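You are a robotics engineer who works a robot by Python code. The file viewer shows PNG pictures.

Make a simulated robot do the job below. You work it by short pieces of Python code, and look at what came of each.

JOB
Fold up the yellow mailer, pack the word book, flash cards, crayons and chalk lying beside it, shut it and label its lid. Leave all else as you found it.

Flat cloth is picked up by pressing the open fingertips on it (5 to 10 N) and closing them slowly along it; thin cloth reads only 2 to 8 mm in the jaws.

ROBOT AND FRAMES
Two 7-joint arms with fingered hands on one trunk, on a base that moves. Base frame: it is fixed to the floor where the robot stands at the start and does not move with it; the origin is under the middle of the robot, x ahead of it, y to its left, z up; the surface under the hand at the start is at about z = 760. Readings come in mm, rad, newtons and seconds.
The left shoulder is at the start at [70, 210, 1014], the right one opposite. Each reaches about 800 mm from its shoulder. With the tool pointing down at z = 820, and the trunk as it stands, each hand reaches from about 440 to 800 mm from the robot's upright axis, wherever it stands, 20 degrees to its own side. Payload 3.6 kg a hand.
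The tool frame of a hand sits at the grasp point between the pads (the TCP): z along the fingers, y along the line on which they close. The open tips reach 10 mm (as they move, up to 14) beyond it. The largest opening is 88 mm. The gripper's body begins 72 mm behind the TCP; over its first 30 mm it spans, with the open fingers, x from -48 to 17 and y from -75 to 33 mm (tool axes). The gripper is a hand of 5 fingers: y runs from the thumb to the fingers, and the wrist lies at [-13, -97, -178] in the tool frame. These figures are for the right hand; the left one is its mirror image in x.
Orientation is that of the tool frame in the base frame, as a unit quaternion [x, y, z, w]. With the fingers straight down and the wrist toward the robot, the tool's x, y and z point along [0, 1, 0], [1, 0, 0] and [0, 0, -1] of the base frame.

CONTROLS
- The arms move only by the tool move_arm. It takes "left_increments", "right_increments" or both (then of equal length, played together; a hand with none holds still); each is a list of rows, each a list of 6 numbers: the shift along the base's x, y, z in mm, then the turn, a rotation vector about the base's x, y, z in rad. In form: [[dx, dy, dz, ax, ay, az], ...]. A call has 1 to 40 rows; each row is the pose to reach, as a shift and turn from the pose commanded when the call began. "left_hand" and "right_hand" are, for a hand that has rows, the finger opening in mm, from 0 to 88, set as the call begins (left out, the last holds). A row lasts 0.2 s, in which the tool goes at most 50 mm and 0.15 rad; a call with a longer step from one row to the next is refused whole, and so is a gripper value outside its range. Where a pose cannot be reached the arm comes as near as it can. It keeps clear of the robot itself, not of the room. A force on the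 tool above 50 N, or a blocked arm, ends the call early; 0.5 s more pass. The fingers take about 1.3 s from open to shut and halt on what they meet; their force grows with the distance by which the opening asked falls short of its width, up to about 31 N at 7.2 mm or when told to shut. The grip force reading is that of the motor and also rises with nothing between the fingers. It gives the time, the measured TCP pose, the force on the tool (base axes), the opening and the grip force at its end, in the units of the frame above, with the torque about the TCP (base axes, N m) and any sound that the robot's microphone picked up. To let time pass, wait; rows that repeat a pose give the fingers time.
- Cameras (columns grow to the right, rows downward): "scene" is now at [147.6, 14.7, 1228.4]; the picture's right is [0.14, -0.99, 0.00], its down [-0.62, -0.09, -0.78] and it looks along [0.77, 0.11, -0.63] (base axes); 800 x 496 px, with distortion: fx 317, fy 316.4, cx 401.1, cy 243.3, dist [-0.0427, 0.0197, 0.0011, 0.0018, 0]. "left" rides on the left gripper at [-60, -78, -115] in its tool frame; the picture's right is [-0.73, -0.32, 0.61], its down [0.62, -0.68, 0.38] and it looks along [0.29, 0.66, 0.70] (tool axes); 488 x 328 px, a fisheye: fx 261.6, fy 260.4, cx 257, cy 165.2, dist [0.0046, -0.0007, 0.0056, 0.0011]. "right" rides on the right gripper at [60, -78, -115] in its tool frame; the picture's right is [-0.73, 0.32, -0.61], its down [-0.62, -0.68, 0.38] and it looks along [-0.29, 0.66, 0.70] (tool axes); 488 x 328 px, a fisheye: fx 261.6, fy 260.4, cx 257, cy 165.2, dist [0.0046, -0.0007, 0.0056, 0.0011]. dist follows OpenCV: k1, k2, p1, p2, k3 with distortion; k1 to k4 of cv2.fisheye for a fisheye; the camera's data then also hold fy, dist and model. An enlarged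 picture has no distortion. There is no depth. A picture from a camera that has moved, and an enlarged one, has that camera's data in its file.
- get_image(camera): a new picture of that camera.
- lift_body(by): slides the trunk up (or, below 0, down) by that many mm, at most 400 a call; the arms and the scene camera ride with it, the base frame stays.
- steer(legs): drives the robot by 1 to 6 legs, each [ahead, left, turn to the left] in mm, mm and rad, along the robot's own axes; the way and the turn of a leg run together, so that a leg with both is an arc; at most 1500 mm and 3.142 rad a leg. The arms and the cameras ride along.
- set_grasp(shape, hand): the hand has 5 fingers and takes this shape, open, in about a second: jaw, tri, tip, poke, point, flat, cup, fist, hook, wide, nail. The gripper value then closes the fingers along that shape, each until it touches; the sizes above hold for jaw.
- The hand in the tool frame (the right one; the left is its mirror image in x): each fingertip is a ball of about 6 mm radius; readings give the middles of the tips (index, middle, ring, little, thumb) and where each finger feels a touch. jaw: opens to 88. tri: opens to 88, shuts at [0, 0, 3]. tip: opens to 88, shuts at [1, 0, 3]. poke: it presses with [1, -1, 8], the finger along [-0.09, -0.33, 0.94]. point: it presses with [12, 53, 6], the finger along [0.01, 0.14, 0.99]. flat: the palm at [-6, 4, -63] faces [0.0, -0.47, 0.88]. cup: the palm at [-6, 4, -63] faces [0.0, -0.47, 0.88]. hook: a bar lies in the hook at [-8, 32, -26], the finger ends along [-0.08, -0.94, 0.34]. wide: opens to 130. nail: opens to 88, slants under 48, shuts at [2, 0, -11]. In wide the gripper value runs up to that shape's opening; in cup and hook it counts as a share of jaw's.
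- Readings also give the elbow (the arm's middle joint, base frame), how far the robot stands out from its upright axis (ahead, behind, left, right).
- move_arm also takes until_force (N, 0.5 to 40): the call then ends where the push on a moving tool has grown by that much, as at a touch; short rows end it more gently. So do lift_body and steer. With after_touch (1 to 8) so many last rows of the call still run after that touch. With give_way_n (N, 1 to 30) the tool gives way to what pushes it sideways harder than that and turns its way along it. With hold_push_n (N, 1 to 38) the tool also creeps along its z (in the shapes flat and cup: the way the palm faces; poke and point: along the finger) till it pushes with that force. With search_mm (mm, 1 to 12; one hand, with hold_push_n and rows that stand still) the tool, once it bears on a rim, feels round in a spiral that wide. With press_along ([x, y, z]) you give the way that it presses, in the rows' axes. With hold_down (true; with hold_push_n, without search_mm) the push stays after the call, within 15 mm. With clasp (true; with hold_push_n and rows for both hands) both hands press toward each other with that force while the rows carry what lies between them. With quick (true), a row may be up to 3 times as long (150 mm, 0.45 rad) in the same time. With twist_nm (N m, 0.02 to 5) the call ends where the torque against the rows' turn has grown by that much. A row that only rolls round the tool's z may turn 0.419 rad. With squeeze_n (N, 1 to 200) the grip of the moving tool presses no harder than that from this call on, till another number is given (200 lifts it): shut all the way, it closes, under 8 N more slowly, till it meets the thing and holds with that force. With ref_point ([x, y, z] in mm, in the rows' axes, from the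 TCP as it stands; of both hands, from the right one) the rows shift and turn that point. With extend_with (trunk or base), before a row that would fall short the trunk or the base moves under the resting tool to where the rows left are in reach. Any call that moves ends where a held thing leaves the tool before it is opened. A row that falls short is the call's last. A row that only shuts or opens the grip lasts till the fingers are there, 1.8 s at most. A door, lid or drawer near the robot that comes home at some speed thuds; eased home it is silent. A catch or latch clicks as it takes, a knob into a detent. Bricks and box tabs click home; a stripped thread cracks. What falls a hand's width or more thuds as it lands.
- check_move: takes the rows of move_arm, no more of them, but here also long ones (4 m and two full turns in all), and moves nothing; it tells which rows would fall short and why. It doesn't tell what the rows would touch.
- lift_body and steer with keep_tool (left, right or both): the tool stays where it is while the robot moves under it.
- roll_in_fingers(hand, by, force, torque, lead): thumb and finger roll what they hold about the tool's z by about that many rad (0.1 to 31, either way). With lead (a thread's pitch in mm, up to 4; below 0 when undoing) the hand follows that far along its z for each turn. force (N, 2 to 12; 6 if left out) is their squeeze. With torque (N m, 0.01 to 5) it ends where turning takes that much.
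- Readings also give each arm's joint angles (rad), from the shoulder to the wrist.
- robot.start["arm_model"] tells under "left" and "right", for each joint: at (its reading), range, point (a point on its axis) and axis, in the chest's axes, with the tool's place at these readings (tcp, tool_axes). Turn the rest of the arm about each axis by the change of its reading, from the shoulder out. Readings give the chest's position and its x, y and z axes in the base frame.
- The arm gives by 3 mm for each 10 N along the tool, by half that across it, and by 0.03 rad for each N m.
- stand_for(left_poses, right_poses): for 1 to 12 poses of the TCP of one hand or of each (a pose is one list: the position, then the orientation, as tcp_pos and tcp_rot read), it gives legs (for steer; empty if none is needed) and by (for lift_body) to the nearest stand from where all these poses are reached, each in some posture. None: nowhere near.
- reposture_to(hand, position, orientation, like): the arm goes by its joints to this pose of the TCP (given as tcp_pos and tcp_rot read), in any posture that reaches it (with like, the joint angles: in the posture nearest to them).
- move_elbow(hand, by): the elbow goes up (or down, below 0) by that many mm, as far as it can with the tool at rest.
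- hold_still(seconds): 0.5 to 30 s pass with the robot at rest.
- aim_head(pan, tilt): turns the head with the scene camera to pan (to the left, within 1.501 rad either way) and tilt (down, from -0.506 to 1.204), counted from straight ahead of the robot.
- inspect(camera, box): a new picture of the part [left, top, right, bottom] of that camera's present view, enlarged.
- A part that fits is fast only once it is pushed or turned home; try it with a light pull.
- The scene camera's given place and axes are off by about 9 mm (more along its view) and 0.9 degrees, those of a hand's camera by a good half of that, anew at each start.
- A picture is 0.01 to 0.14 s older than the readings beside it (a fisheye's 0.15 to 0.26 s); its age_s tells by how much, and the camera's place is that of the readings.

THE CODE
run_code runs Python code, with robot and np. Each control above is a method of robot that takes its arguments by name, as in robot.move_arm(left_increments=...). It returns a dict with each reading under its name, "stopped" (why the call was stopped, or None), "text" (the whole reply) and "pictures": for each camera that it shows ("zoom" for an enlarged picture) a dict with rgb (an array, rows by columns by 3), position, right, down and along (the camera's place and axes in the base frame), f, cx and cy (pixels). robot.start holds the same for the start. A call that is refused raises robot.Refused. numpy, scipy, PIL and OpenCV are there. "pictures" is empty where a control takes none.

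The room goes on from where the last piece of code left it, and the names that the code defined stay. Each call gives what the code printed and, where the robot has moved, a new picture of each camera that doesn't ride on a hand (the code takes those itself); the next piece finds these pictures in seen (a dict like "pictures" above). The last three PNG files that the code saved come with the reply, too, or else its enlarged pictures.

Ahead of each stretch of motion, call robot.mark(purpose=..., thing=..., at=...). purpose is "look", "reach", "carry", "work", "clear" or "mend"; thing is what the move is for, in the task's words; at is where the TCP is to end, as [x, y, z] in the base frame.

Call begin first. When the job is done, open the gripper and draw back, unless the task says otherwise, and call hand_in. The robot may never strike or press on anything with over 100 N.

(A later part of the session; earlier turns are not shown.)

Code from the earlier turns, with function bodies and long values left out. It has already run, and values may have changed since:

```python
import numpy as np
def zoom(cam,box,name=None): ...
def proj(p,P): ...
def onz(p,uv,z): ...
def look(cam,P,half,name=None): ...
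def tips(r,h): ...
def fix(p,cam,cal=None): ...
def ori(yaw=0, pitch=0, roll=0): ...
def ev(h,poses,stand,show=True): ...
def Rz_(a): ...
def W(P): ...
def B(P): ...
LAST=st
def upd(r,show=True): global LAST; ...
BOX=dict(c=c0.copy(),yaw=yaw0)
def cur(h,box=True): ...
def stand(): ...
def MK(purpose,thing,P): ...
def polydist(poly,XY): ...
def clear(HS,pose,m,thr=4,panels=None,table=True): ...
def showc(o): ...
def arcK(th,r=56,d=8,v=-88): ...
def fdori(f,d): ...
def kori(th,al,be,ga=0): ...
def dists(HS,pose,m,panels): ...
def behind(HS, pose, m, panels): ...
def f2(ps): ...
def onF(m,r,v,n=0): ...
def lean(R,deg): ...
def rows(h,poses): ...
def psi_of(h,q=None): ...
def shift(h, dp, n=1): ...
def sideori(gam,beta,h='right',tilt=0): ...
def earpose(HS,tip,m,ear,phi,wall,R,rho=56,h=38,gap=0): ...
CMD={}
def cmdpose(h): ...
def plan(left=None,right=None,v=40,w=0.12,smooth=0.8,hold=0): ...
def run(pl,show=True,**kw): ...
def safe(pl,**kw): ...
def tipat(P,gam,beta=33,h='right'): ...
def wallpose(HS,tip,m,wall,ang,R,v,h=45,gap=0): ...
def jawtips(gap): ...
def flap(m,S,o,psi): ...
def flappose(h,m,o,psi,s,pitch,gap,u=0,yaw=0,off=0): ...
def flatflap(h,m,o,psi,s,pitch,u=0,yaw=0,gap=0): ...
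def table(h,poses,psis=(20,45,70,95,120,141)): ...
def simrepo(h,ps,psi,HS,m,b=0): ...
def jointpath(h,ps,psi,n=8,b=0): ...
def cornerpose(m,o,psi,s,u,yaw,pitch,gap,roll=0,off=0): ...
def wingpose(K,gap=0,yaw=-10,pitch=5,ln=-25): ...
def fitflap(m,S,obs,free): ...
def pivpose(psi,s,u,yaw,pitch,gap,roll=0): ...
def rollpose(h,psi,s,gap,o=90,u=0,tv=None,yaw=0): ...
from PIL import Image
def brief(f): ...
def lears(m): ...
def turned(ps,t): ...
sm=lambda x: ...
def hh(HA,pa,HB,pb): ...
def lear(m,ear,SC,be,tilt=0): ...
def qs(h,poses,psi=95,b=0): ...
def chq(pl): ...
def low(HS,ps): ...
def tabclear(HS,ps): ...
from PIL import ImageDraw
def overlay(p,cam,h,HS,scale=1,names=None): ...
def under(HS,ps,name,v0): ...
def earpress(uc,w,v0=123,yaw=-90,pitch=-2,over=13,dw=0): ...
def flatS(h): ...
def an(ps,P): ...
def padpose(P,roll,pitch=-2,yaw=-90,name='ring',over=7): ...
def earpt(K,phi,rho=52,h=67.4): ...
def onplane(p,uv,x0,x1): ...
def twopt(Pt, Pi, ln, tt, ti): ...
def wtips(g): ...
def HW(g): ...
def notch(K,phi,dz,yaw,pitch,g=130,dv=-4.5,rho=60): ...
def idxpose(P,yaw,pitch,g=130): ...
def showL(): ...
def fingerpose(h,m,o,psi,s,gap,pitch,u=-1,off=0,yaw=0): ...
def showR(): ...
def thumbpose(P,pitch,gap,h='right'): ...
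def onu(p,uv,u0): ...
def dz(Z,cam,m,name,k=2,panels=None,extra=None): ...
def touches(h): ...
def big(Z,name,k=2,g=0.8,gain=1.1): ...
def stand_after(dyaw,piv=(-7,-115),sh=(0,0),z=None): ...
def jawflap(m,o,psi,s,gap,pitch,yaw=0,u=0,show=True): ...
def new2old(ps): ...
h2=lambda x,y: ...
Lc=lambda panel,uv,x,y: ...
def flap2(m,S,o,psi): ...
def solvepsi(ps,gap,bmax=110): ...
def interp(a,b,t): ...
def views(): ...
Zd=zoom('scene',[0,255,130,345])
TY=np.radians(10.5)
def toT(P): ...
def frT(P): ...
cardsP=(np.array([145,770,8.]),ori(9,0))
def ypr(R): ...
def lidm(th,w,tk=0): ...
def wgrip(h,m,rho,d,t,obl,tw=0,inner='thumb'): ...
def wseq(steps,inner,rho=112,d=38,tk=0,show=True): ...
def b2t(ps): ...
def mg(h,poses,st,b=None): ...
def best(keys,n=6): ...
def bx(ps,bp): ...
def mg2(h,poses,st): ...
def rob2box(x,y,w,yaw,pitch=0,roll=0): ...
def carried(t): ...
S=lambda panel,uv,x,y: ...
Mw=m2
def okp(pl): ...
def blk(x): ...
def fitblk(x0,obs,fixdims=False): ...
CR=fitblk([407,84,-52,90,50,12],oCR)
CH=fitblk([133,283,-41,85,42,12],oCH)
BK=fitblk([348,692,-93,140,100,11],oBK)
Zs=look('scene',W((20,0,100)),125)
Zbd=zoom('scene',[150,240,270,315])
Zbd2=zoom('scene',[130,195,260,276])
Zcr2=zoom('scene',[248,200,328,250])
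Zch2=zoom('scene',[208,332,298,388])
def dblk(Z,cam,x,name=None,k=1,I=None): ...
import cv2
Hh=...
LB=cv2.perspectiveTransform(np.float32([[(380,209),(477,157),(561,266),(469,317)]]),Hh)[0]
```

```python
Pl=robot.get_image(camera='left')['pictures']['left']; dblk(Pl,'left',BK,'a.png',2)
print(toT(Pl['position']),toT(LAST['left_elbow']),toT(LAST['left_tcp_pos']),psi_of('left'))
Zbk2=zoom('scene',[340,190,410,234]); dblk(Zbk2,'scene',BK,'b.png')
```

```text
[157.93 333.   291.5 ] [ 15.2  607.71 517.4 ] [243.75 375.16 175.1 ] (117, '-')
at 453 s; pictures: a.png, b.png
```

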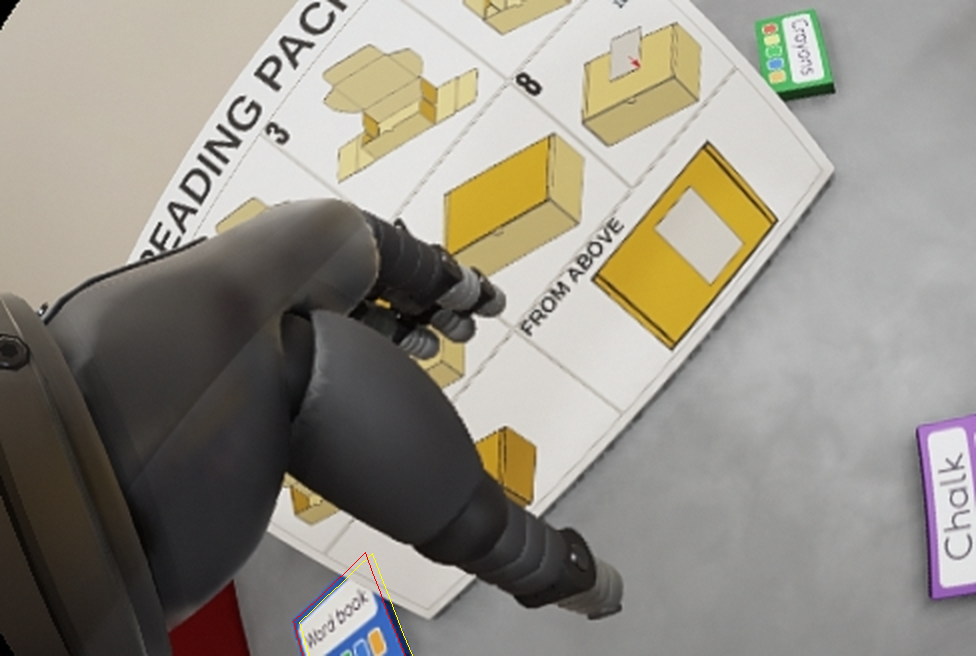

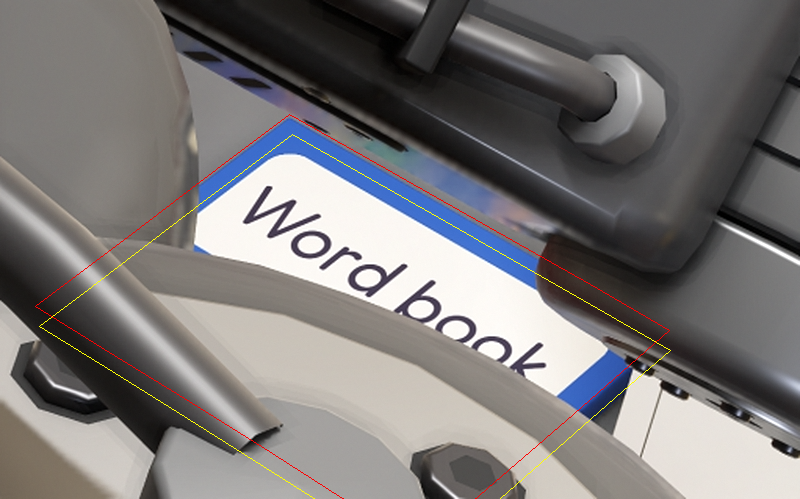

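```python
def t2b(ps): return (B(frT(ps[0])),Rz_(TY-BOX['yaw'])@ps[1])
def tstand():
    c=toT(LAST['chest position']); ax=np.array(LAST['chest axes'][0]); return (c[0],c[1],np.degrees(np.arctan2(ax[1],ax[0])-TY),c[2])
print(tstand(),stand())
for g in (100,112,120,130): print(g,np.round(wtips(g),1).tolist())
bookP=(np.array([BK[0],BK[1],2.]),ori(BK[2]+90,0)); crayP=(np.array([CR[0],CR[1],6.]),ori(CR[2]+90,0)); chalkP=(np.array([CH[0],CH[1],6.]),ori(CH[2],0))
for z in (420,445,470):
    st=tstand()[:3]+(z,); print(z)
    ev('left',[bookP,cardsP,crayP,chalkP,b2t((np.array([5,0,5.]),ori(0,0))),b2t((np.array([0,0,100.]),ori(0,0))),b2t((np.array([5,40,20.]),ori(-90,0))),(np.array([230,480,130.]),ori(-10,0)),(np.array([200,200,130.]),ori(-25,0))],st)
```

```text
(np.float64(-257.51185212616105), np.float64(187.67036530724334), np.float64(-36.247620567406805), np.float64(488.5)) (np.float64(-542.3550579525099), np.float64(50.057912214032456), np.float64(-2.1665089061267), np.float64(488.49958293144175))
100 [[-5.4, 55.3, -1.0], [8.8, 56.4, 0.2], [22.8, 55.9, -2.6], [36.9, 53.2, -19.6], [0.3, -56.1, -1.7]]
112 [[-5.2, 61.2, -4.5], [8.9, 62.3, -3.5], [23.1, 62.1, -6.7], [37.6, 58.2, -24.1], [0.2, -61.8, -5.5]]
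120 [[-5.1, 65.1, -7.4], [9.0, 66.3, -6.6], [23.3, 66.3, -10.0], [38.1, 61.5, -27.8], [0.2, -65.6, -8.6]]
130 [[-5.0, 70.0, -11.7], [9.1, 71.3, -11.0], [23.5, 71.5, -14.8], [38.7, 65.7, -33.0], [0.2, -70.4, -13.2]]
420
    [351. 696.   2.] | - m0.61 psi 65 [-108..128] | + m0.60 psi 65 [-108..128]
    [145. 770.   8.] | - m0.39 psi 54 [9..128] | + m0.39 psi 54 [9..128]
    [406.  85.   6.] | - m0.25 psi 128 [99..128] | + m0.25 psi 128 [99..128]
    [135. 286.   6.] | - m0.16 psi 27 [27..113] | + m0.16 psi 27 [27..83]
    [ 168. -161.    5.] | - m0.42 psi 110 [29..119] | + m0.42 psi 110 [65..119]
    [ 164. -158.  100.] | - m0.38 psi 119 [77..128] | + m0.38 psi 119 [77..128]
    [ 190. -127.   20.] | - m0.68 psi 99 [20..126] | + m0.69 psi 101 [20..128]
    [230. 480. 130.] | - m0.26 psi 122 [-129..128] | + m0.26 psi 122 [-129..128]
    [200. 200. 130.] out of reach
445
    [351. 696.   2.] | - m0.65 psi 68 [-93..126] | + m0.65 psi 68 [-93..128]
    [145. 770.   8.] | - m0.43 psi 54 [0..128] | + m0.43 psi 54 [0..128]
    [406.  85.   6.] | - m0.27 psi 126 [-12..128] | + m0.27 psi 126 [-12..128]
    [135. 286.   6.] | - m0.24 psi 27 [27..128] | + m0.24 psi 27 [27..128]
    [ 168. -161.    5.] | - m0.44 psi 108 [32..113] | + m0.41 psi 110 [68..113]
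    [ 164. -158.  100.] | - m0.38 psi 117 [72..128] | + m0.38 psi 117 [72..128]
    [ 190. -127.   20.] | - m0.67 psi 99 [14..126] | + m0.67 psi 99 [14..128]
    [230. 480. 130.] | - m0.30 psi 119 [-129..128] | + m0.30 psi 119 [-129..128]
    [200. 200. 130.] | - m0.03 psi 65 [65..128] | + m0.03 psi 65 [65..117]
470
    [351. 696.   2.] | - m0.45 psi 2 [-81..122] | + m0.45 psi 9 [-81..128]
    [145. 770.   8.] | - m0.47 psi 50 [-129..122] | + m0.47 psi 50 [-129..122]
    [406.  85.   6.] | - m0.31 psi 126 [-12..128] | + m0.31 psi 126 [-12..128]
    [135. 286.   6.] | - m0.32 psi 29 [27..128] | + m0.32 psi 29 [27..128]
    [ 168. -161.    5.] | - m0.46 psi 101 [36..108] | + m0.37 psi 108 [72..108]
    [ 164. -158.  100.] | - m0.38 psi 117 [56..126] | + m0.38 psi 117 [59..126]
    [ 190. -127.   20.] | - m0.63 psi 92 [14..122] | + m0.63 psi 92 [14..128]
    [230. 480. 130.] | - m0.35 psi 122 [-129..128] | + m0.31 psi 117 [-129..126]
    [200. 200. 130.] | - m0.08 psi 63 [50..128] | + m0.00 psi 77 []
at 453 s; pictures: none, as the robot has not moved
```

```python
def TP(a,l,w,yaw,pitch=0,roll=0,v=None):
    ps=t2b((np.array([a,l,w],float),ori(yaw,pitch,roll))); return ps if v is None else ps+(v,)
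def showT(h='left'):
    p,R=b2t(cur(h)); print('   T',np.round(p,1),ypr(R),'tips',np.round(toT(tips(LAST,h)),1)[[0,1,2,4]].tolist(),'elbow',np.round(toT(LAST[h+'_elbow'])))
hov=TP(BK[0],BK[1],45,BK[2]+90)
MK('reach','word book',t2b(bookP)[0])
upd(robot.lift_body(by=-30),False); upd(robot.set_grasp(shape='wide',hand='left'),False); CMD['left']=None; CMD['right']=None
Lw=[TP(255,620,140,-6,v=48),TP(320,690,90,-3,v=40),hov+(25,)]
pl=plan(left=Lw,hold=1); r=safe(pl,left_hand=112); showT()
Pl=robot.get_image(camera='left')['pictures']['left']; dblk(Pl,'left',BK,'a.png',2)
```

```text
t 457.8 stopped: None base [198.5, 71.2, -0.449] chest z 1222.0
  L box [-322.5  814.1   47. ] ypr [31.1 -0.1 -0.1] F [-0.2 -0.1  0.3] gap 112.5 grip 0.0 q [0.791, 1.543, -2.267, 0.834, 0.956, 0.543, 1.358]
  R box [-154.2 -234.   182.2] ypr [57.9  0.2  0.1] F [ 0.1 -0.1  0. ] gap 50.1 grip 0.0 q [1.292, 1.478, -1.623, 2.126, 1.716, -0.719, -0.565]
  > left joints allow a turn about the tool's z of: [0.349, -0.349]
   T [352.7 697.3  47. ] [-3. -0. -0.] tips [[413.9, 688.7, 51.9], [415.0, 703.5, 50.9], [415.2, 717.2, 53.5], [290.5, 699.9, 52.0]] elbow [112. 557. 424.]
at 458 s; pictures: scene, a.png
```

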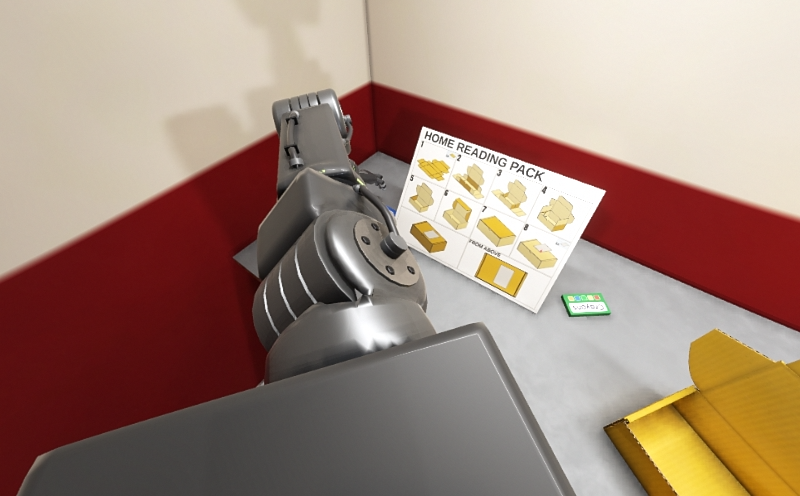

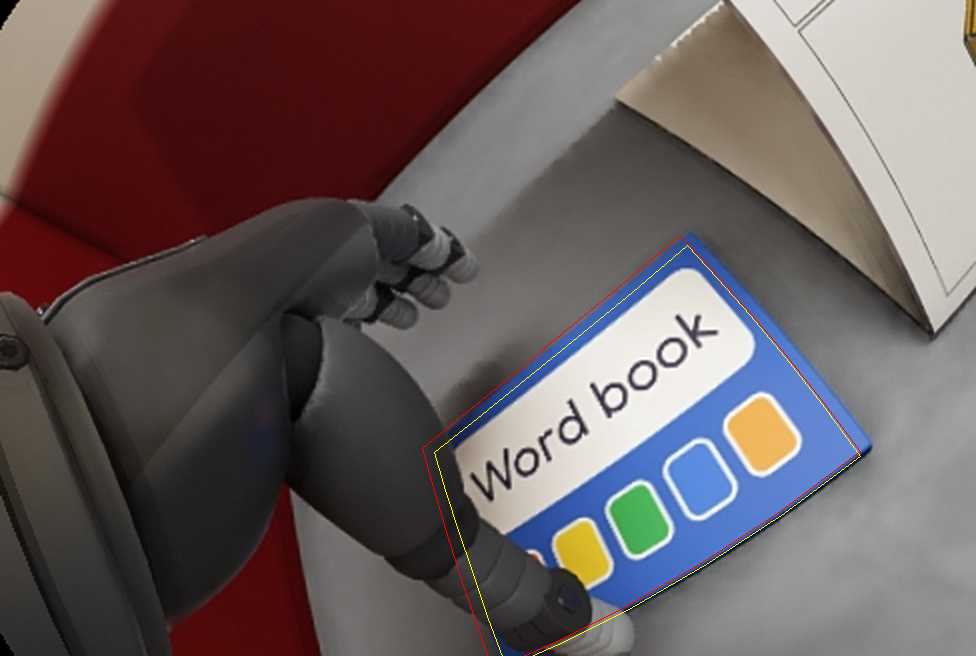

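```python
Zh=zoom('left',[270,90,470,290]); dblk(Zh,'left',BK,'a.png',2)
```

```text
at 458 s; pictures: a.png
```

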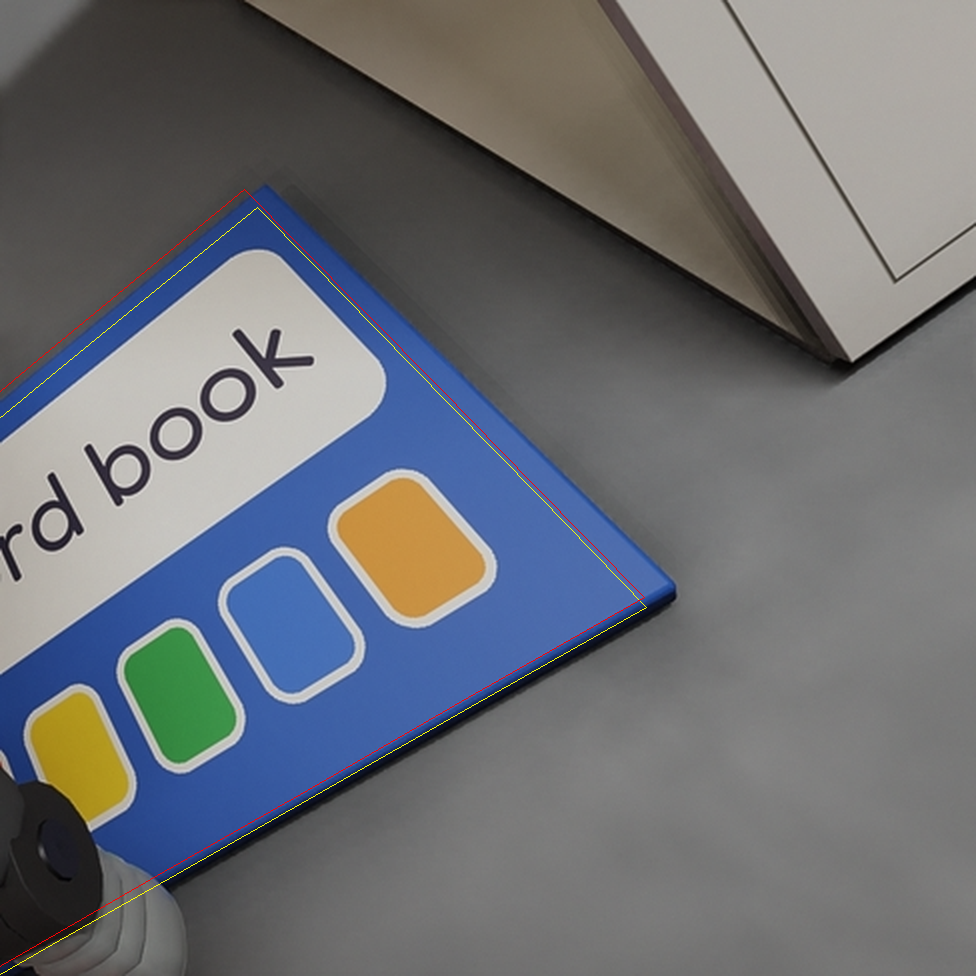

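```python
o2=[('left',Zh,(1,1,1),h2(266,184)),('left',Zh,(1,-1,1),h2(677,586)),('left',Zh,(1,-1,0),h2(677,598))]
fitblk(BK,o2,True); BK2=BK.copy()
q=fix(Zh,'left'); P=[toT(onz(q,h2(*uv),759+7.6).ravel()) for uv in ((266,184),(677,586),(0,402),(170,873))]; print(np.round(P,1))
far=(P[0]+P[2])/2; near=(P[1]+P[3])/2; e=(P[1]-P[3])/np.linalg.norm(P[1]-P[3])+(P[0]-P[2])/np.linalg.norm(P[0]-P[2]); e/=np.linalg.norm(e); print(np.degrees(np.arctan2(e[1],e[0])))
c=(P[0]+P[1])/2-70*e; print(c,np.linalg.norm(P[0]-P[1]))
BK2[:3]=c[0],c[1],np.degrees(np.arctan2(e[1],e[0]))
g=TP(BK2[0],BK2[1]-2,10,BK2[2]+90); CMD['left']=None
pl=plan(left=[TP(BK2[0],BK2[1]-2,30,BK2[2]+90,v=14),g+(12,)]); r=safe(pl,show=False); showT()
pl={'left':[(g[0]+[0,0,-d],g[1]) for d in (3,6,9,12,15,18)]}; r=run(pl,until_force=2.5); showT(); print(touches('left'))
Pl=look('left',frT((BK2[0],BK2[1],5)),130); dblk(Pl,'left',BK2,'a.png',2)
```

```text
a,l,yaw,L,W,H [349.8 692.4 -92.7 140.2 100.3   7.5] res [-0.7 -0.9  0.1  0.4  0.3  0.2]
[[395.1 620.3   4.8]
 [296.8 624.5   4.8]
 [398.7 695.1   4.8]
 [300.9 710.1   4.8]]
-92.7478358226525
[349.26 692.32   4.8 ] 98.40234356275984
   T [345.8 688.2   7.7] [-2. -0.  0.] tips [[407.1, 680.2, 12.7], [408.1, 694.9, 11.7], [408.1, 708.6, 14.3], [283.6, 690.3, 12.6]] elbow [116. 543. 394.]
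t 460.9 stopped: stopped in row 5 (left hand): the force on the tool changed by as much as was asked; the commanded pose now lies on the row's line, as far along as the tool got base [198.5, 71.2, -0.449] chest z 1221.7
  L box [-322.2  806.4   -0.7] ypr [31.1 -0.   0. ] F [ 0.3 -0.5  0.2] gap 112.5 grip 0.0 q [0.464, 1.368, -2.115, 0.663, 1.169, 0.604, 1.311]
  R box [-154.7 -235.2  183.7] ypr [57.9  0.2  0.1] F [-0.9 -0.6  0.2] gap 50.1 grip 0.1 q [1.292, 1.478, -1.623, 2.126, 1.716, -0.719, -0.565]
  > left_touch: [-, [7.7, 65.7, 1.9], -, -, -]
  > left joints allow a turn about the tool's z of: [0.175, -0.349]
  > stopped in row 5 (left hand): the force on the tool changed by as much as was asked; the commanded pose now lies on the row's line, as far along as the tool got
   T [348.6 690.7  -0.7] [-3. -0.  0.] tips [[409.9, 682.2, 4.3], [412.0, 697.4, 3.3], [411.1, 710.6, 5.9], [286.5, 693.3, 4.2]] elbow [118. 540. 376.]
[None, [-270.0, 846.9, -2.6], None, None, None]
at 461 s; pictures: scene, a.png
```

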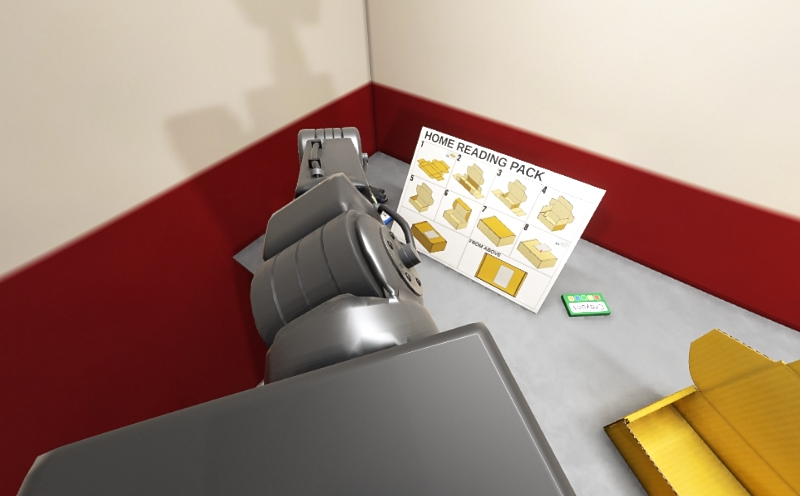

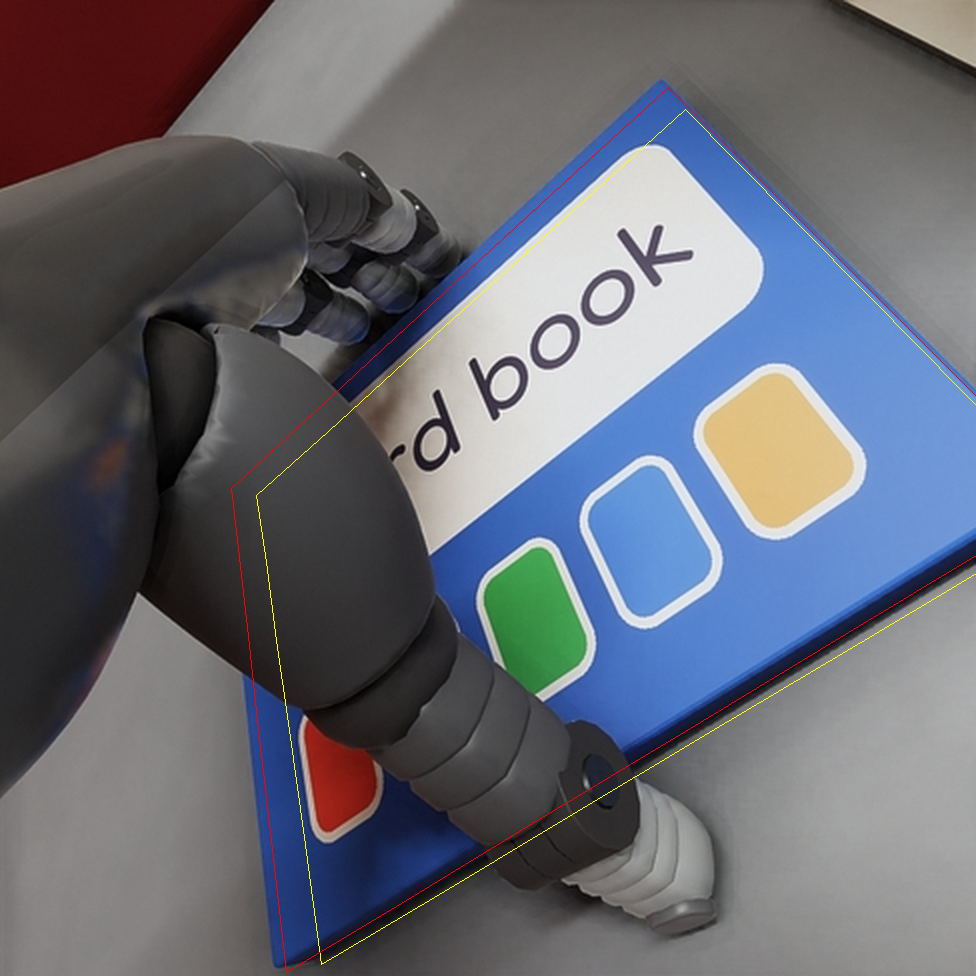

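```python
p0,R0=cur('left'); CMD['left']=None
r=run({'left':[(p0+[0,0,d],R0) for d in (0.8,1.6,1.8,1.8,1.8)]},left_hand=80,squeeze_n=15); showT(); print(touches('left'))
```

```text
t 462.3 stopped: None base [198.5, 71.2, -0.449] chest z 1222.3
  L box [-321.1  808.2    4.4] ypr [31.3 -0.   0. ] F [-0.1 -0.3  3. ] gap 95.1 grip 15.4 q [0.476, 1.377, -2.117, 0.667, 1.154, 0.6, 1.321]
  R box [-154.8 -235.8  183.7] ypr [57.9  0.2  0.1] F [-0.3 -0.   0.3] gap 50.1 grip 0.1 q [1.293, 1.478, -1.623, 2.126, 1.716, -0.719, -0.565]
  > left_mean force: [-0.96, -0.05, 3.36]
  > left_touch: [[-6.2, 50.8, -3.6], [9.1, 54.0, 2.3], [23.4, 51.3, -2.1], -, [0.0, -48.6, -3.3]]
  > right_mean force: [-0.37, 0.15, -0.26]
  > left joints allow a turn about the tool's z of: [0.175, -0.349]
   T [350.6 691.6   4.4] [-3. -0.  0.] tips [[405.8, 684.0, 5.3], [405.8, 698.2, 5.3], [407.0, 711.8, 6.6], [296.1, 694.0, 4.3]] elbow [119. 539. 376.]
[[-274.4, 829.3, 8.0], [-279.6, 844.0, 2.1], [-289.4, 854.8, 6.5], None, [-362.6, 783.0, 7.7]]
at 462 s; pictures: scene
```

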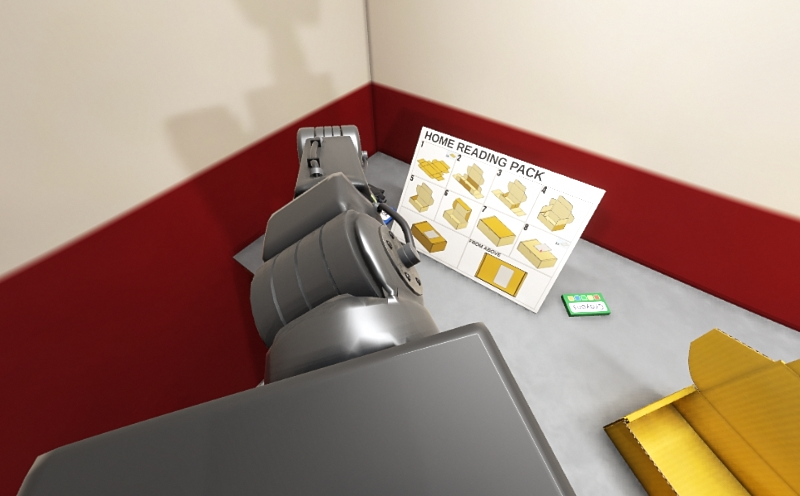

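```python
p0,R0=cur('left'); CMD['left']=None
MK('carry','word book',[10,0,6])
r=run({'left':[(p0+[0,0,d],R0) for d in (2,7,15,27,40,40,40)]}); showT(); print(touches('left'))
Pl=robot.get_image(camera='left')['pictures']['left']; big(Pl,'a.png',2,1,1)
```

```text
t 463.8 stopped: None base [198.5, 71.2, -0.449] chest z 1221.7
  L box [-321.5  809.3   42.4] ypr [31.3 -0.1  0.1] F [ 0.5  0.2 -0.9] gap 94.7 grip 15.2 q [0.614, 1.548, -2.065, 0.862, 0.958, 0.51, 1.332]
  R box [-154.7 -235.1  183.8] ypr [57.9  0.2  0.1] F [ 0.2  0.4 -0.6] gap 50.1 grip 0.0 q [1.293, 1.478, -1.623, 2.126, 1.716, -0.719, -0.565]
  > left_mean force: [0.18, -0.25, -0.33]
  > left_touch: [[-5.1, 51.5, -2.8], [9.0, 50.6, -0.3], [23.1, 51.0, -1.7], -, [0.4, -48.8, -2.1]]
  > right_mean force: [-0.47, 0.24, -0.36]
  > left joints allow a turn about the tool's z of: [0.349, -0.349]
   T [350.9 692.8  42.4] [-3. -0.  0.] tips [[405.1, 685.2, 42.4], [406.6, 699.4, 42.8], [406.0, 713.0, 44.9], [296.4, 695.1, 42.4]] elbow [109. 558. 422.]
[[-274.8, 831.7, 45.1], [-282.9, 843.3, 42.6], [-289.9, 855.6, 44.1], None, [-363.4, 784.3, 44.6]]
at 464 s; pictures: scene, a.png
```

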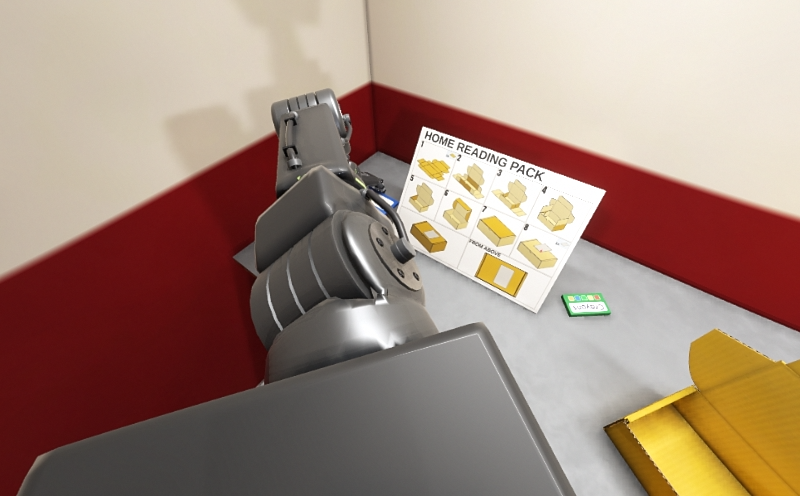

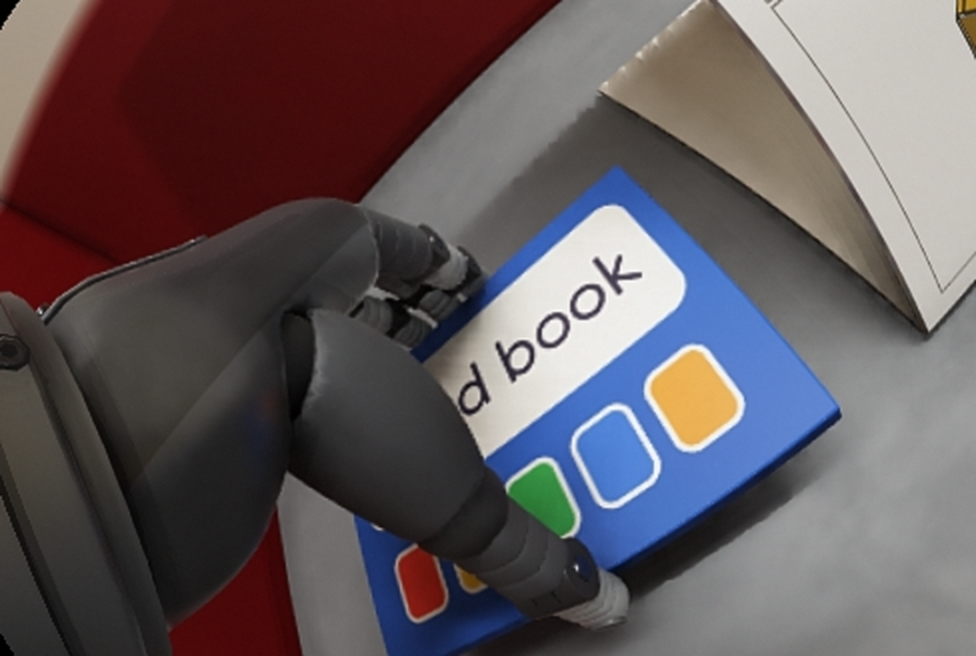

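```python
BKH=np.array([-1.0,1.0])  # book centre in tool x,y (approx.)
above=(np.array([-8,0,112.]),ori(0,0))
Lw=[TP(285,695,110,-4,v=35),TP(262,580,145,-8,-6,v=48),TP(285,330,150,-18,-12,v=48),TP(235,60,140,-28,-6,v=48),(np.array([-25,70,125.]),ori(1,0),40),above+(25,)]
pl=plan(left=Lw,smooth=1.0,hold=1); print(len(pl['left'])); rr=chq(pl)
def boardclear(HS,ps):
    X=toT(W(ps[0]+HS[0][:,:3]@ps[1].T)); n=np.array([-262,0,150.]); n/=np.linalg.norm(n)
    s=(X-[314,0,0])@np.array([150,0,262.])/302; d=(X-[314,0,0])@n
    dl=np.maximum(0,np.maximum(163-X[:,1],X[:,1]-594)); ds=np.maximum(0,s-302); dd=np.where(d>0,d,np.where(X[:,2]>0,0,0))
    D=np.sqrt(dl**2+ds**2+dd**2)-HS[0][:,3]; i=D.argmin(); return round(float(D[i])),str(HS[1][i])
def withbook(HS):
    P=np.array([[x,y,0,4.] for x in np.linspace(-70,70,8) for y in (-50,0,50)]); return np.r_[HS[0],P],np.r_[HS[1],['book']*len(P)]
HB=withbook(HW(96))
for a in pl['left']: print(np.round(toT(W(a[0]))),boardclear(HB,a),showc(clear(HB,a,Mw,12)))
```

```text
28
every row is in reach
[349. 693.  44.] (22, 'book') 
[338. 693.  55.] (23, 'book') 
[317. 694.  77.] (23, 'book') 
[295. 689. 100.] (31, 'book') 
[280. 665. 118.] (45, 'book') 
[271. 623. 132.] (52, 'index_tip') 
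[265. 579. 142.] (55, 'ring_tip') 
[266. 534. 146.] (54, 'book') 
[270. 488. 147.] (49, 'book') 
[275. 442. 148.] (44, 'book') 
[279. 396. 149.] (39, 'book') 
[282. 350. 149.] (35, 'book') 
[279. 304. 149.] (35, 'book') 
[272. 259. 147.] (40, 'book') 
[263. 213. 146.] (46, 'book') 
[255. 167. 144.] (51, 'book') 
[246. 122. 142.] (57, 'book') 
[237.  77. 140.] (78, 'book') 
[226.  37. 137.] (112, 'book') 
[213.   0. 134.] (149, 'book') 
[200. -36. 130.] (186, 'book') 
[188. -70. 126.] (219, 'book') 
[177. -98. 122.] (246, 'book') 
[ 169. -121.  118.] (268, 'book') 
[ 161. -141.  114.] (286, 'book') 
[ 158. -152.  112.] (296, 'book') 
[ 157. -153.  112.] (297, 'book') 
[ 157. -153.  112.] (297, 'book')
at 464 s; pictures: scene
```

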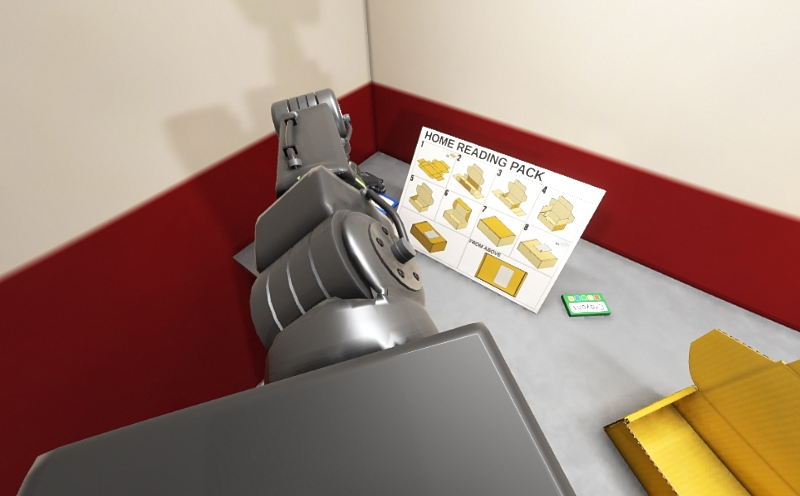

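```python
r=safe(pl); showL(); print(touches('left'))
Pl=robot.get_image(camera='left')['pictures']['left']; dz(Pl,'left',Mw,'a.png',2,['base','F','K','iR','iL','lid'])
```

```text
t 470.8 stopped: None base [198.5, 71.2, -0.449] chest z 1222.7
  L box [ -7.8  -1.7 112.7] ypr [-0.1  0.3  0.1] F [ 0.4 -0.2 -1.4] gap 93.7 grip 15.0 q [1.361, 0.206, -1.859, 1.567, 0.665, -1.248, 1.689]
  R box [-152.9 -236.2  182.8] ypr [57.9  0.2  0.1] F [ 0.3 -0.3  0.7] gap 50.1 grip 0.0 q [1.29, 1.482, -1.625, 2.131, 1.71, -0.714, -0.564]
  > left_touch: [[-5.6, 50.3, -1.3], [9.6, 49.8, -0.1], [23.7, 49.8, -1.9], -, [0.0, -49.6, -0.6]]
  > left joints allow a turn about the tool's z of: [1.047, -1.222]
   tips [[46.4, -7.4, 113.1], [46.4, 8.4, 113.3], [-62.4, -1.9, 112.3]] Fbox [ 0.4 -0.2 -1.4] tool [[-5.6, 54.2, -0.1], [-0.3, -54.6, 0.1]]
[[42.5, -7.4, 114.3], [42.0, 7.8, 113.1], [42.0, 21.9, 114.9], None, [-57.4, -1.6, 113.0]]
at 471 s; pictures: scene, a.png
```

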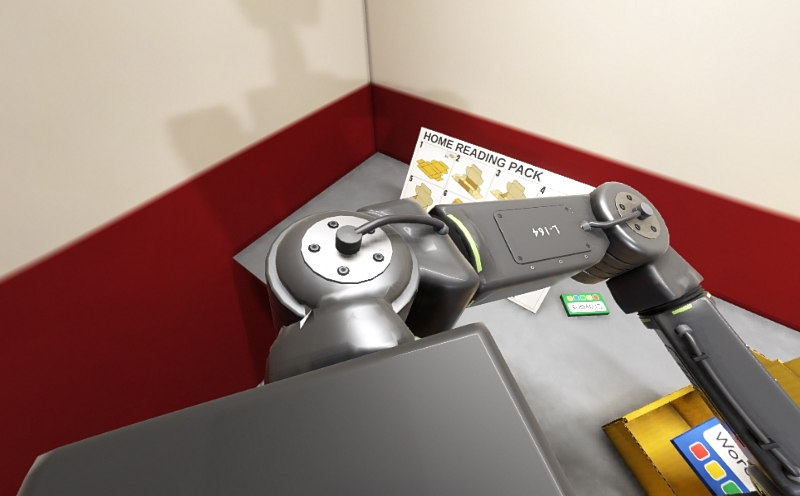

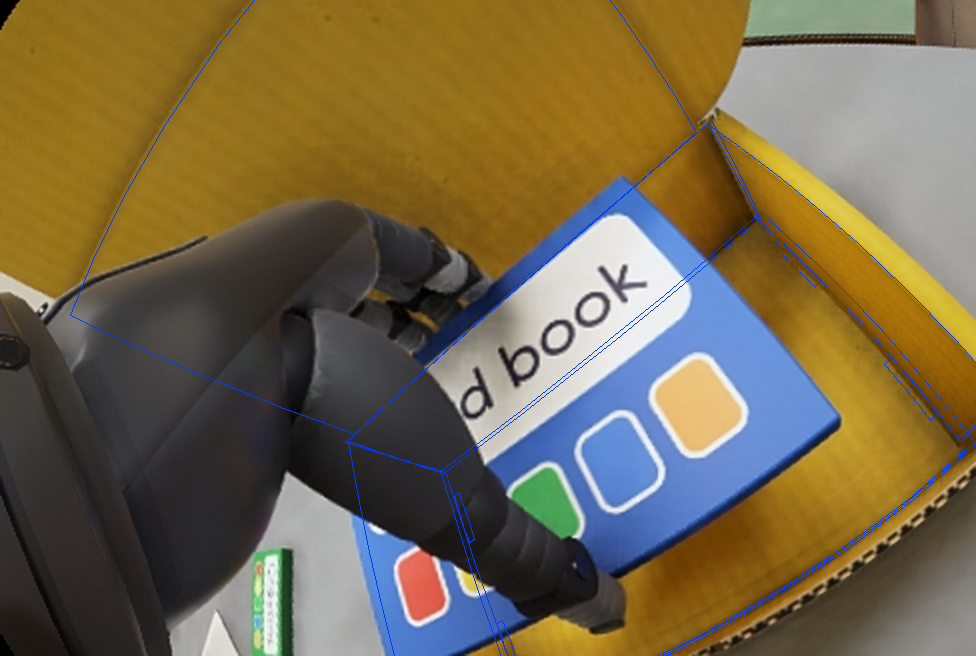

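```python
CMD['left']=None
pl=plan(left=[(np.array([-3,0,80.]),ori(0,0),25),(np.array([-2,0,15.]),ori(0,0),30)],smooth=0.6)
r=safe(pl,show=False); showL()
p0=np.array([-2,0,15.]); R0=ori(0,0)
r=run({'left':[(p0+[0,0,-d],R0) for d in (3,6,9,12,14)]},until_force=3,show=False); print(r['stopped']); showL(); print(cur('left')[0],touches('left'))
Pl=robot.get_image(camera='left')['pictures']['left']; dz(Pl,'left',Mw,'a.png',2,['base','F','K','iR','iL','lid'])
```

```text
tips [[51.8, -5.8, 15.2], [52.3, 8.8, 15.6], [-56.1, -1.0, 15.3]] Fbox [-0.3  0.2 -1. ] tool [[-5.7, 53.3, -0.1], [-0.3, -54.6, 0.1]]
stopped in row 4 (left hand): the force on the tool changed by as much as was asked; the commanded pose now lies on the row's line, as far along as the tool got
   tips [[51.8, -5.6, 8.7], [52.7, 10.1, 8.5], [-56.1, 0.3, 9.1]] Fbox [0.6 0.5 0.6] tool [[-5.7, 53.3, -0.1], [-0.3, -54.6, 0.1]]
[-1.51  0.37  8.9 ] [[49.6, -4.9, 9.3], [48.4, 8.8, 9.0], [47.3, 23.6, 9.7], None, [-51.1, 0.3, 10.1]]
at 474 s; pictures: scene, a.png
```

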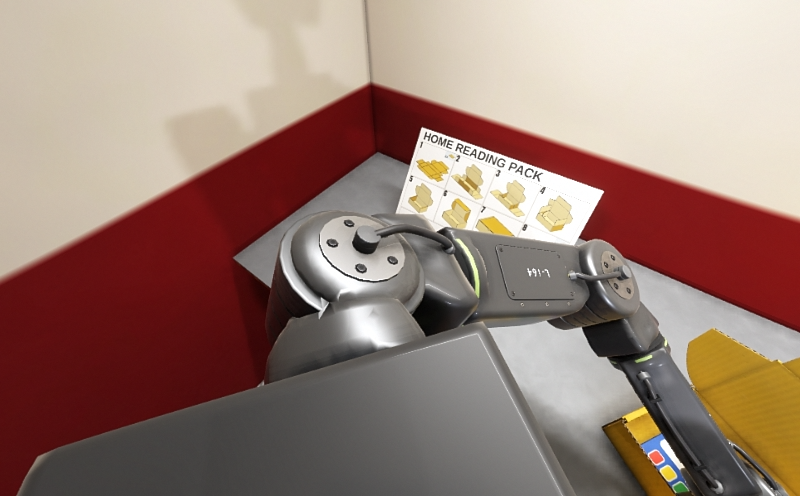

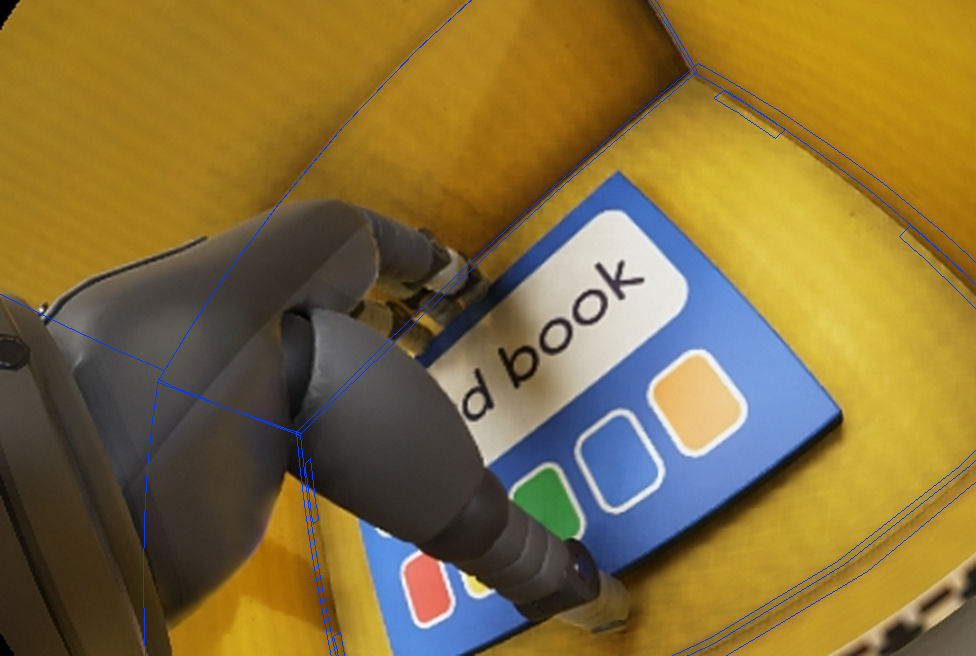

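```python
P0=robot.start['pictures']['scene']
I=Image.fromarray(P0['rgb'][245:305,50:130]).resize((960,720),Image.BICUBIC); I.save('a.png')
oFC=[('scene',P0,(-1,1,1),h2(121,582)),('scene',P0,(-1,-1,1),h2(185,577)),('scene',P0,(1,-1,1),h2(235,515)),('scene',P0,(1,1,1),h2(170,519)),('scene',P0,(-1,1,0),h2(127,591)),('scene',P0,(-1,-1,0),h2(191,588)),('scene',Zd,(1,-1,1),(10,109)),('scene',Zd,(1,-1,0),(50,123))]
FC=fitblk([145,770,9,90,62,18],oFC)
dblk(P0,'scene',FC,None,12).crop((600,2940,1560,3660)).save('b.png')
```

```text
a,l,yaw,L,W,H [148.8 777.9   9.2  89.4  56.8  14.6] res [-3.2  1.  -1.6 -2.  -4.9  0.1  2.9  2.7  1.   1.9  1.5 -3.   2.7 -0.6  1.2 -0.3]
at 474 s; pictures: a.png, b.png
```

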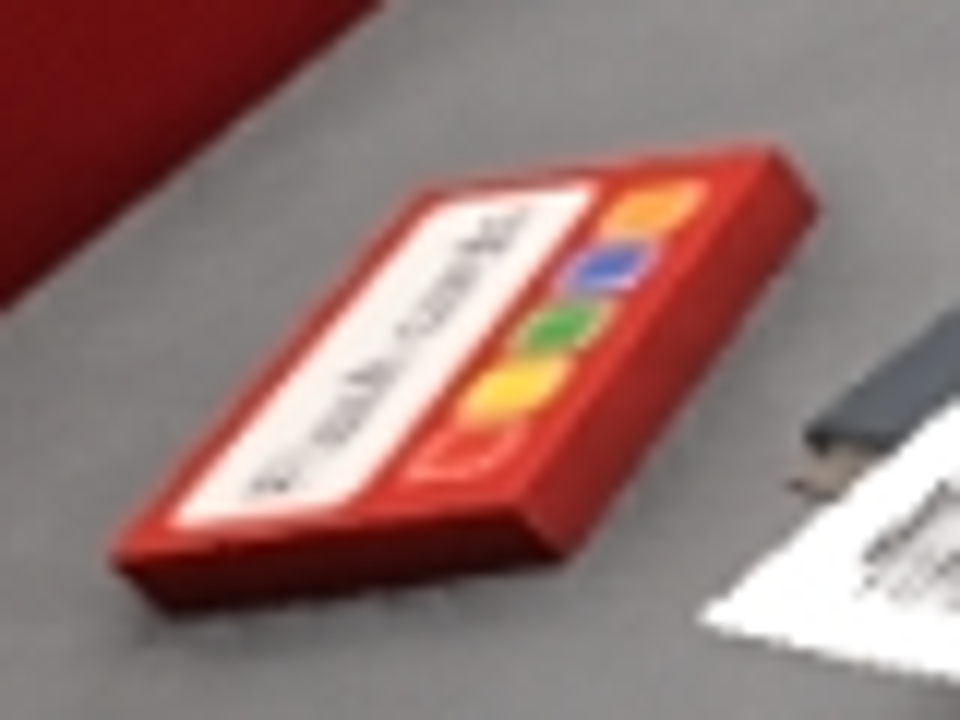

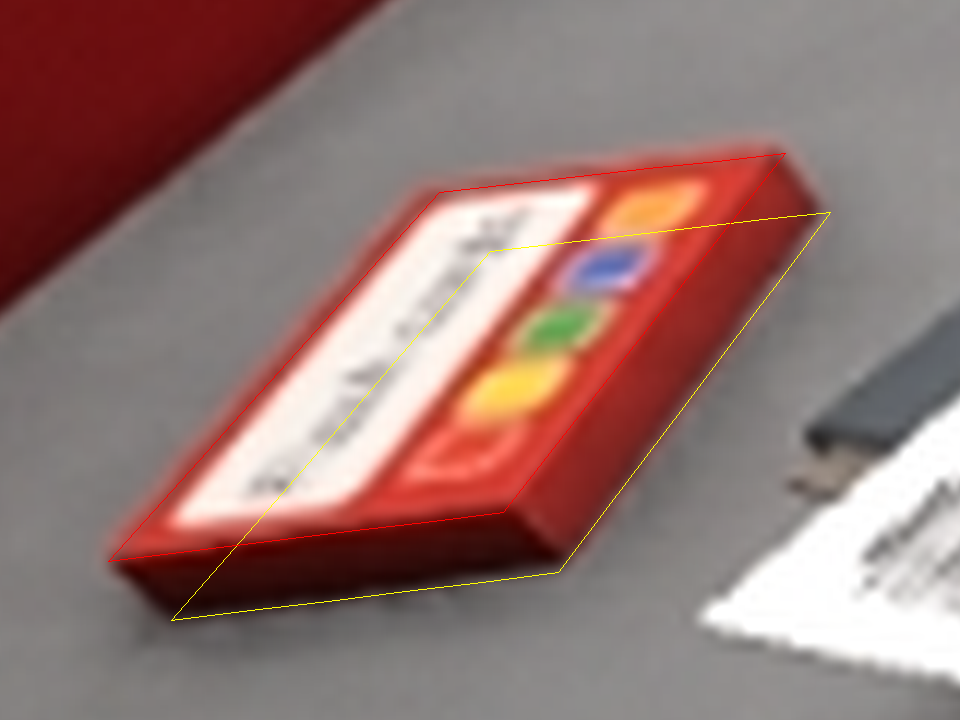

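```python
p0,R0=cur('left'); CMD['left']=None
Lw=[(np.array([-4,0,100.]),ori(0,0),35),(np.array([-30,80,135.]),ori(2,-2),45),TP(240,80,150,-26,-8,v=48),TP(280,330,155,-14,-12,v=48),TP(235,600,150,0,-6,v=48),TP(165,765,120,9,v=45),TP(FC[0],FC[1],62,FC[2],v=30)]
pl=plan(left=Lw,smooth=1.0,hold=1); pl['left']=[(p0,R0)]*2+pl['left']; print(len(pl['left']))
print([boardclear(HW(106),a)[0] for a in pl['left']]); print([showc(clear(HW(106),a,Mw,6)) for a in pl['left'][:10]])
MK('reach','flash cards',TP(FC[0],FC[1],5,0)[0])
r=safe(pl,left_hand=106); showT()
Pl=robot.get_image(camera='left')['pictures']['left']; dblk(Pl,'left',FC,'a.png',2)
```

```text
32
[321, 321, 321, 324, 331, 331, 309, 273, 231, 186, 142, 102, 75, 62, 56, 50, 45, 47, 54, 61, 68, 75, 83, 100, 129, 165, 199, 216, 219, 219, 219, 219]
['middle_tip/base:3.6 index_tip/base:4.6 thumb_tip/base:5.7', 'middle_tip/base:3.6 index_tip/base:4.6 thumb_tip/base:5.7', 'middle_tip/base:6', '', '', '', '', '', '', '']
t 481.9 stopped: None base [198.5, 71.2, -0.449] chest z 1223.6
  L box [-536.8  767.    63.6] ypr [43.3  0.2 -0.1] F [-0.5  0.1  0.8] gap 107.6 grip 0.2 q [1.89, 2.553, -2.145, 1.199, 1.96, -0.579, -0.808]
  R box [-155.6 -234.9  183.4] ypr [57.9  0.3  0. ] F [0.8 0.1 0. ] gap 50.1 grip 0.1 q [1.288, 1.477, -1.627, 2.122, 1.714, -0.712, -0.567]
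  > left joints allow a turn about the tool's z of: [0.698, -0.175]
   T [148.8 778.3  63.6] [ 9.  0. -0.] tips [[207.4, 782.5, 66.3], [204.7, 798.3, 65.1], [204.1, 809.3, 69.3], [89.4, 768.0, 67.2]] elbow [-146.  600.  371.]
at 482 s; pictures: scene, a.png
```

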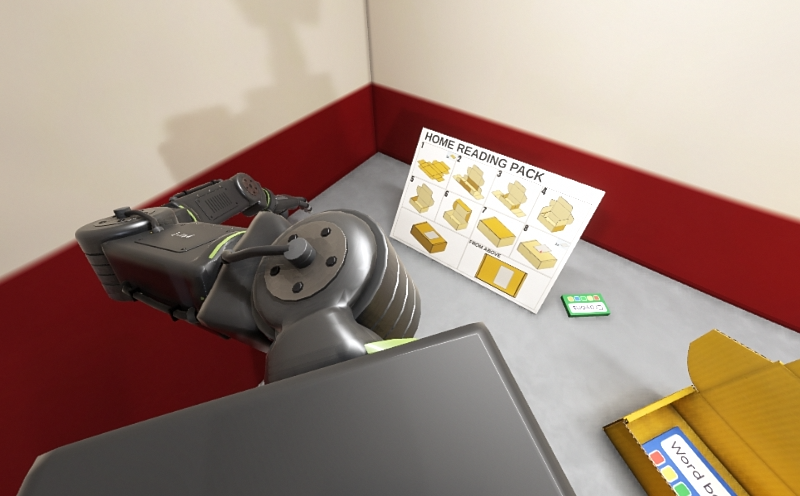

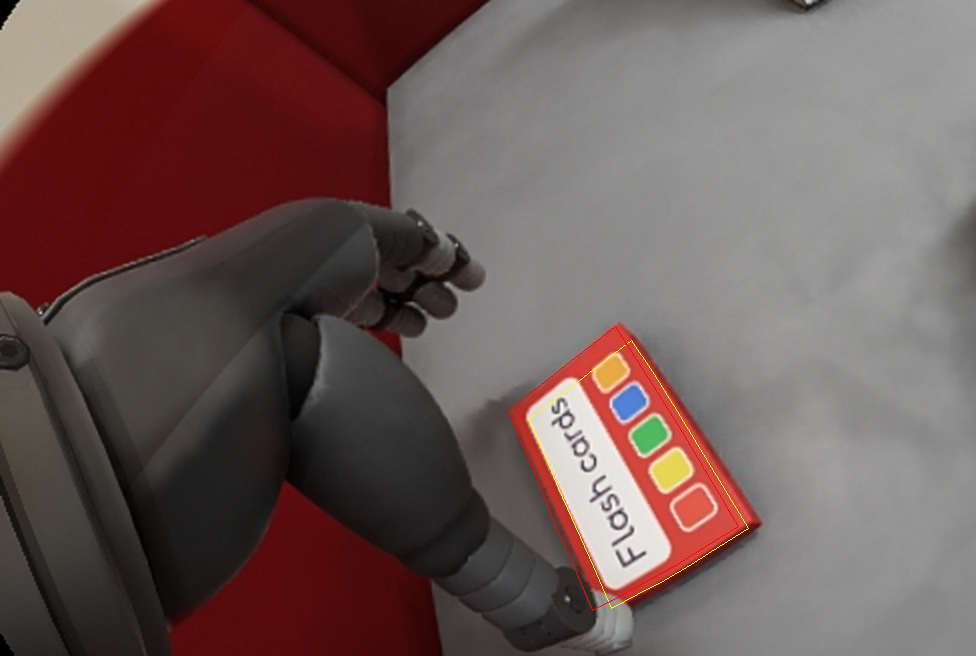

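```python
Zh=zoom('left',[240,150,400,310]); dblk(Zh,'left',FC,'a.png',2)
```

```text
at 482 s; pictures: a.png
```

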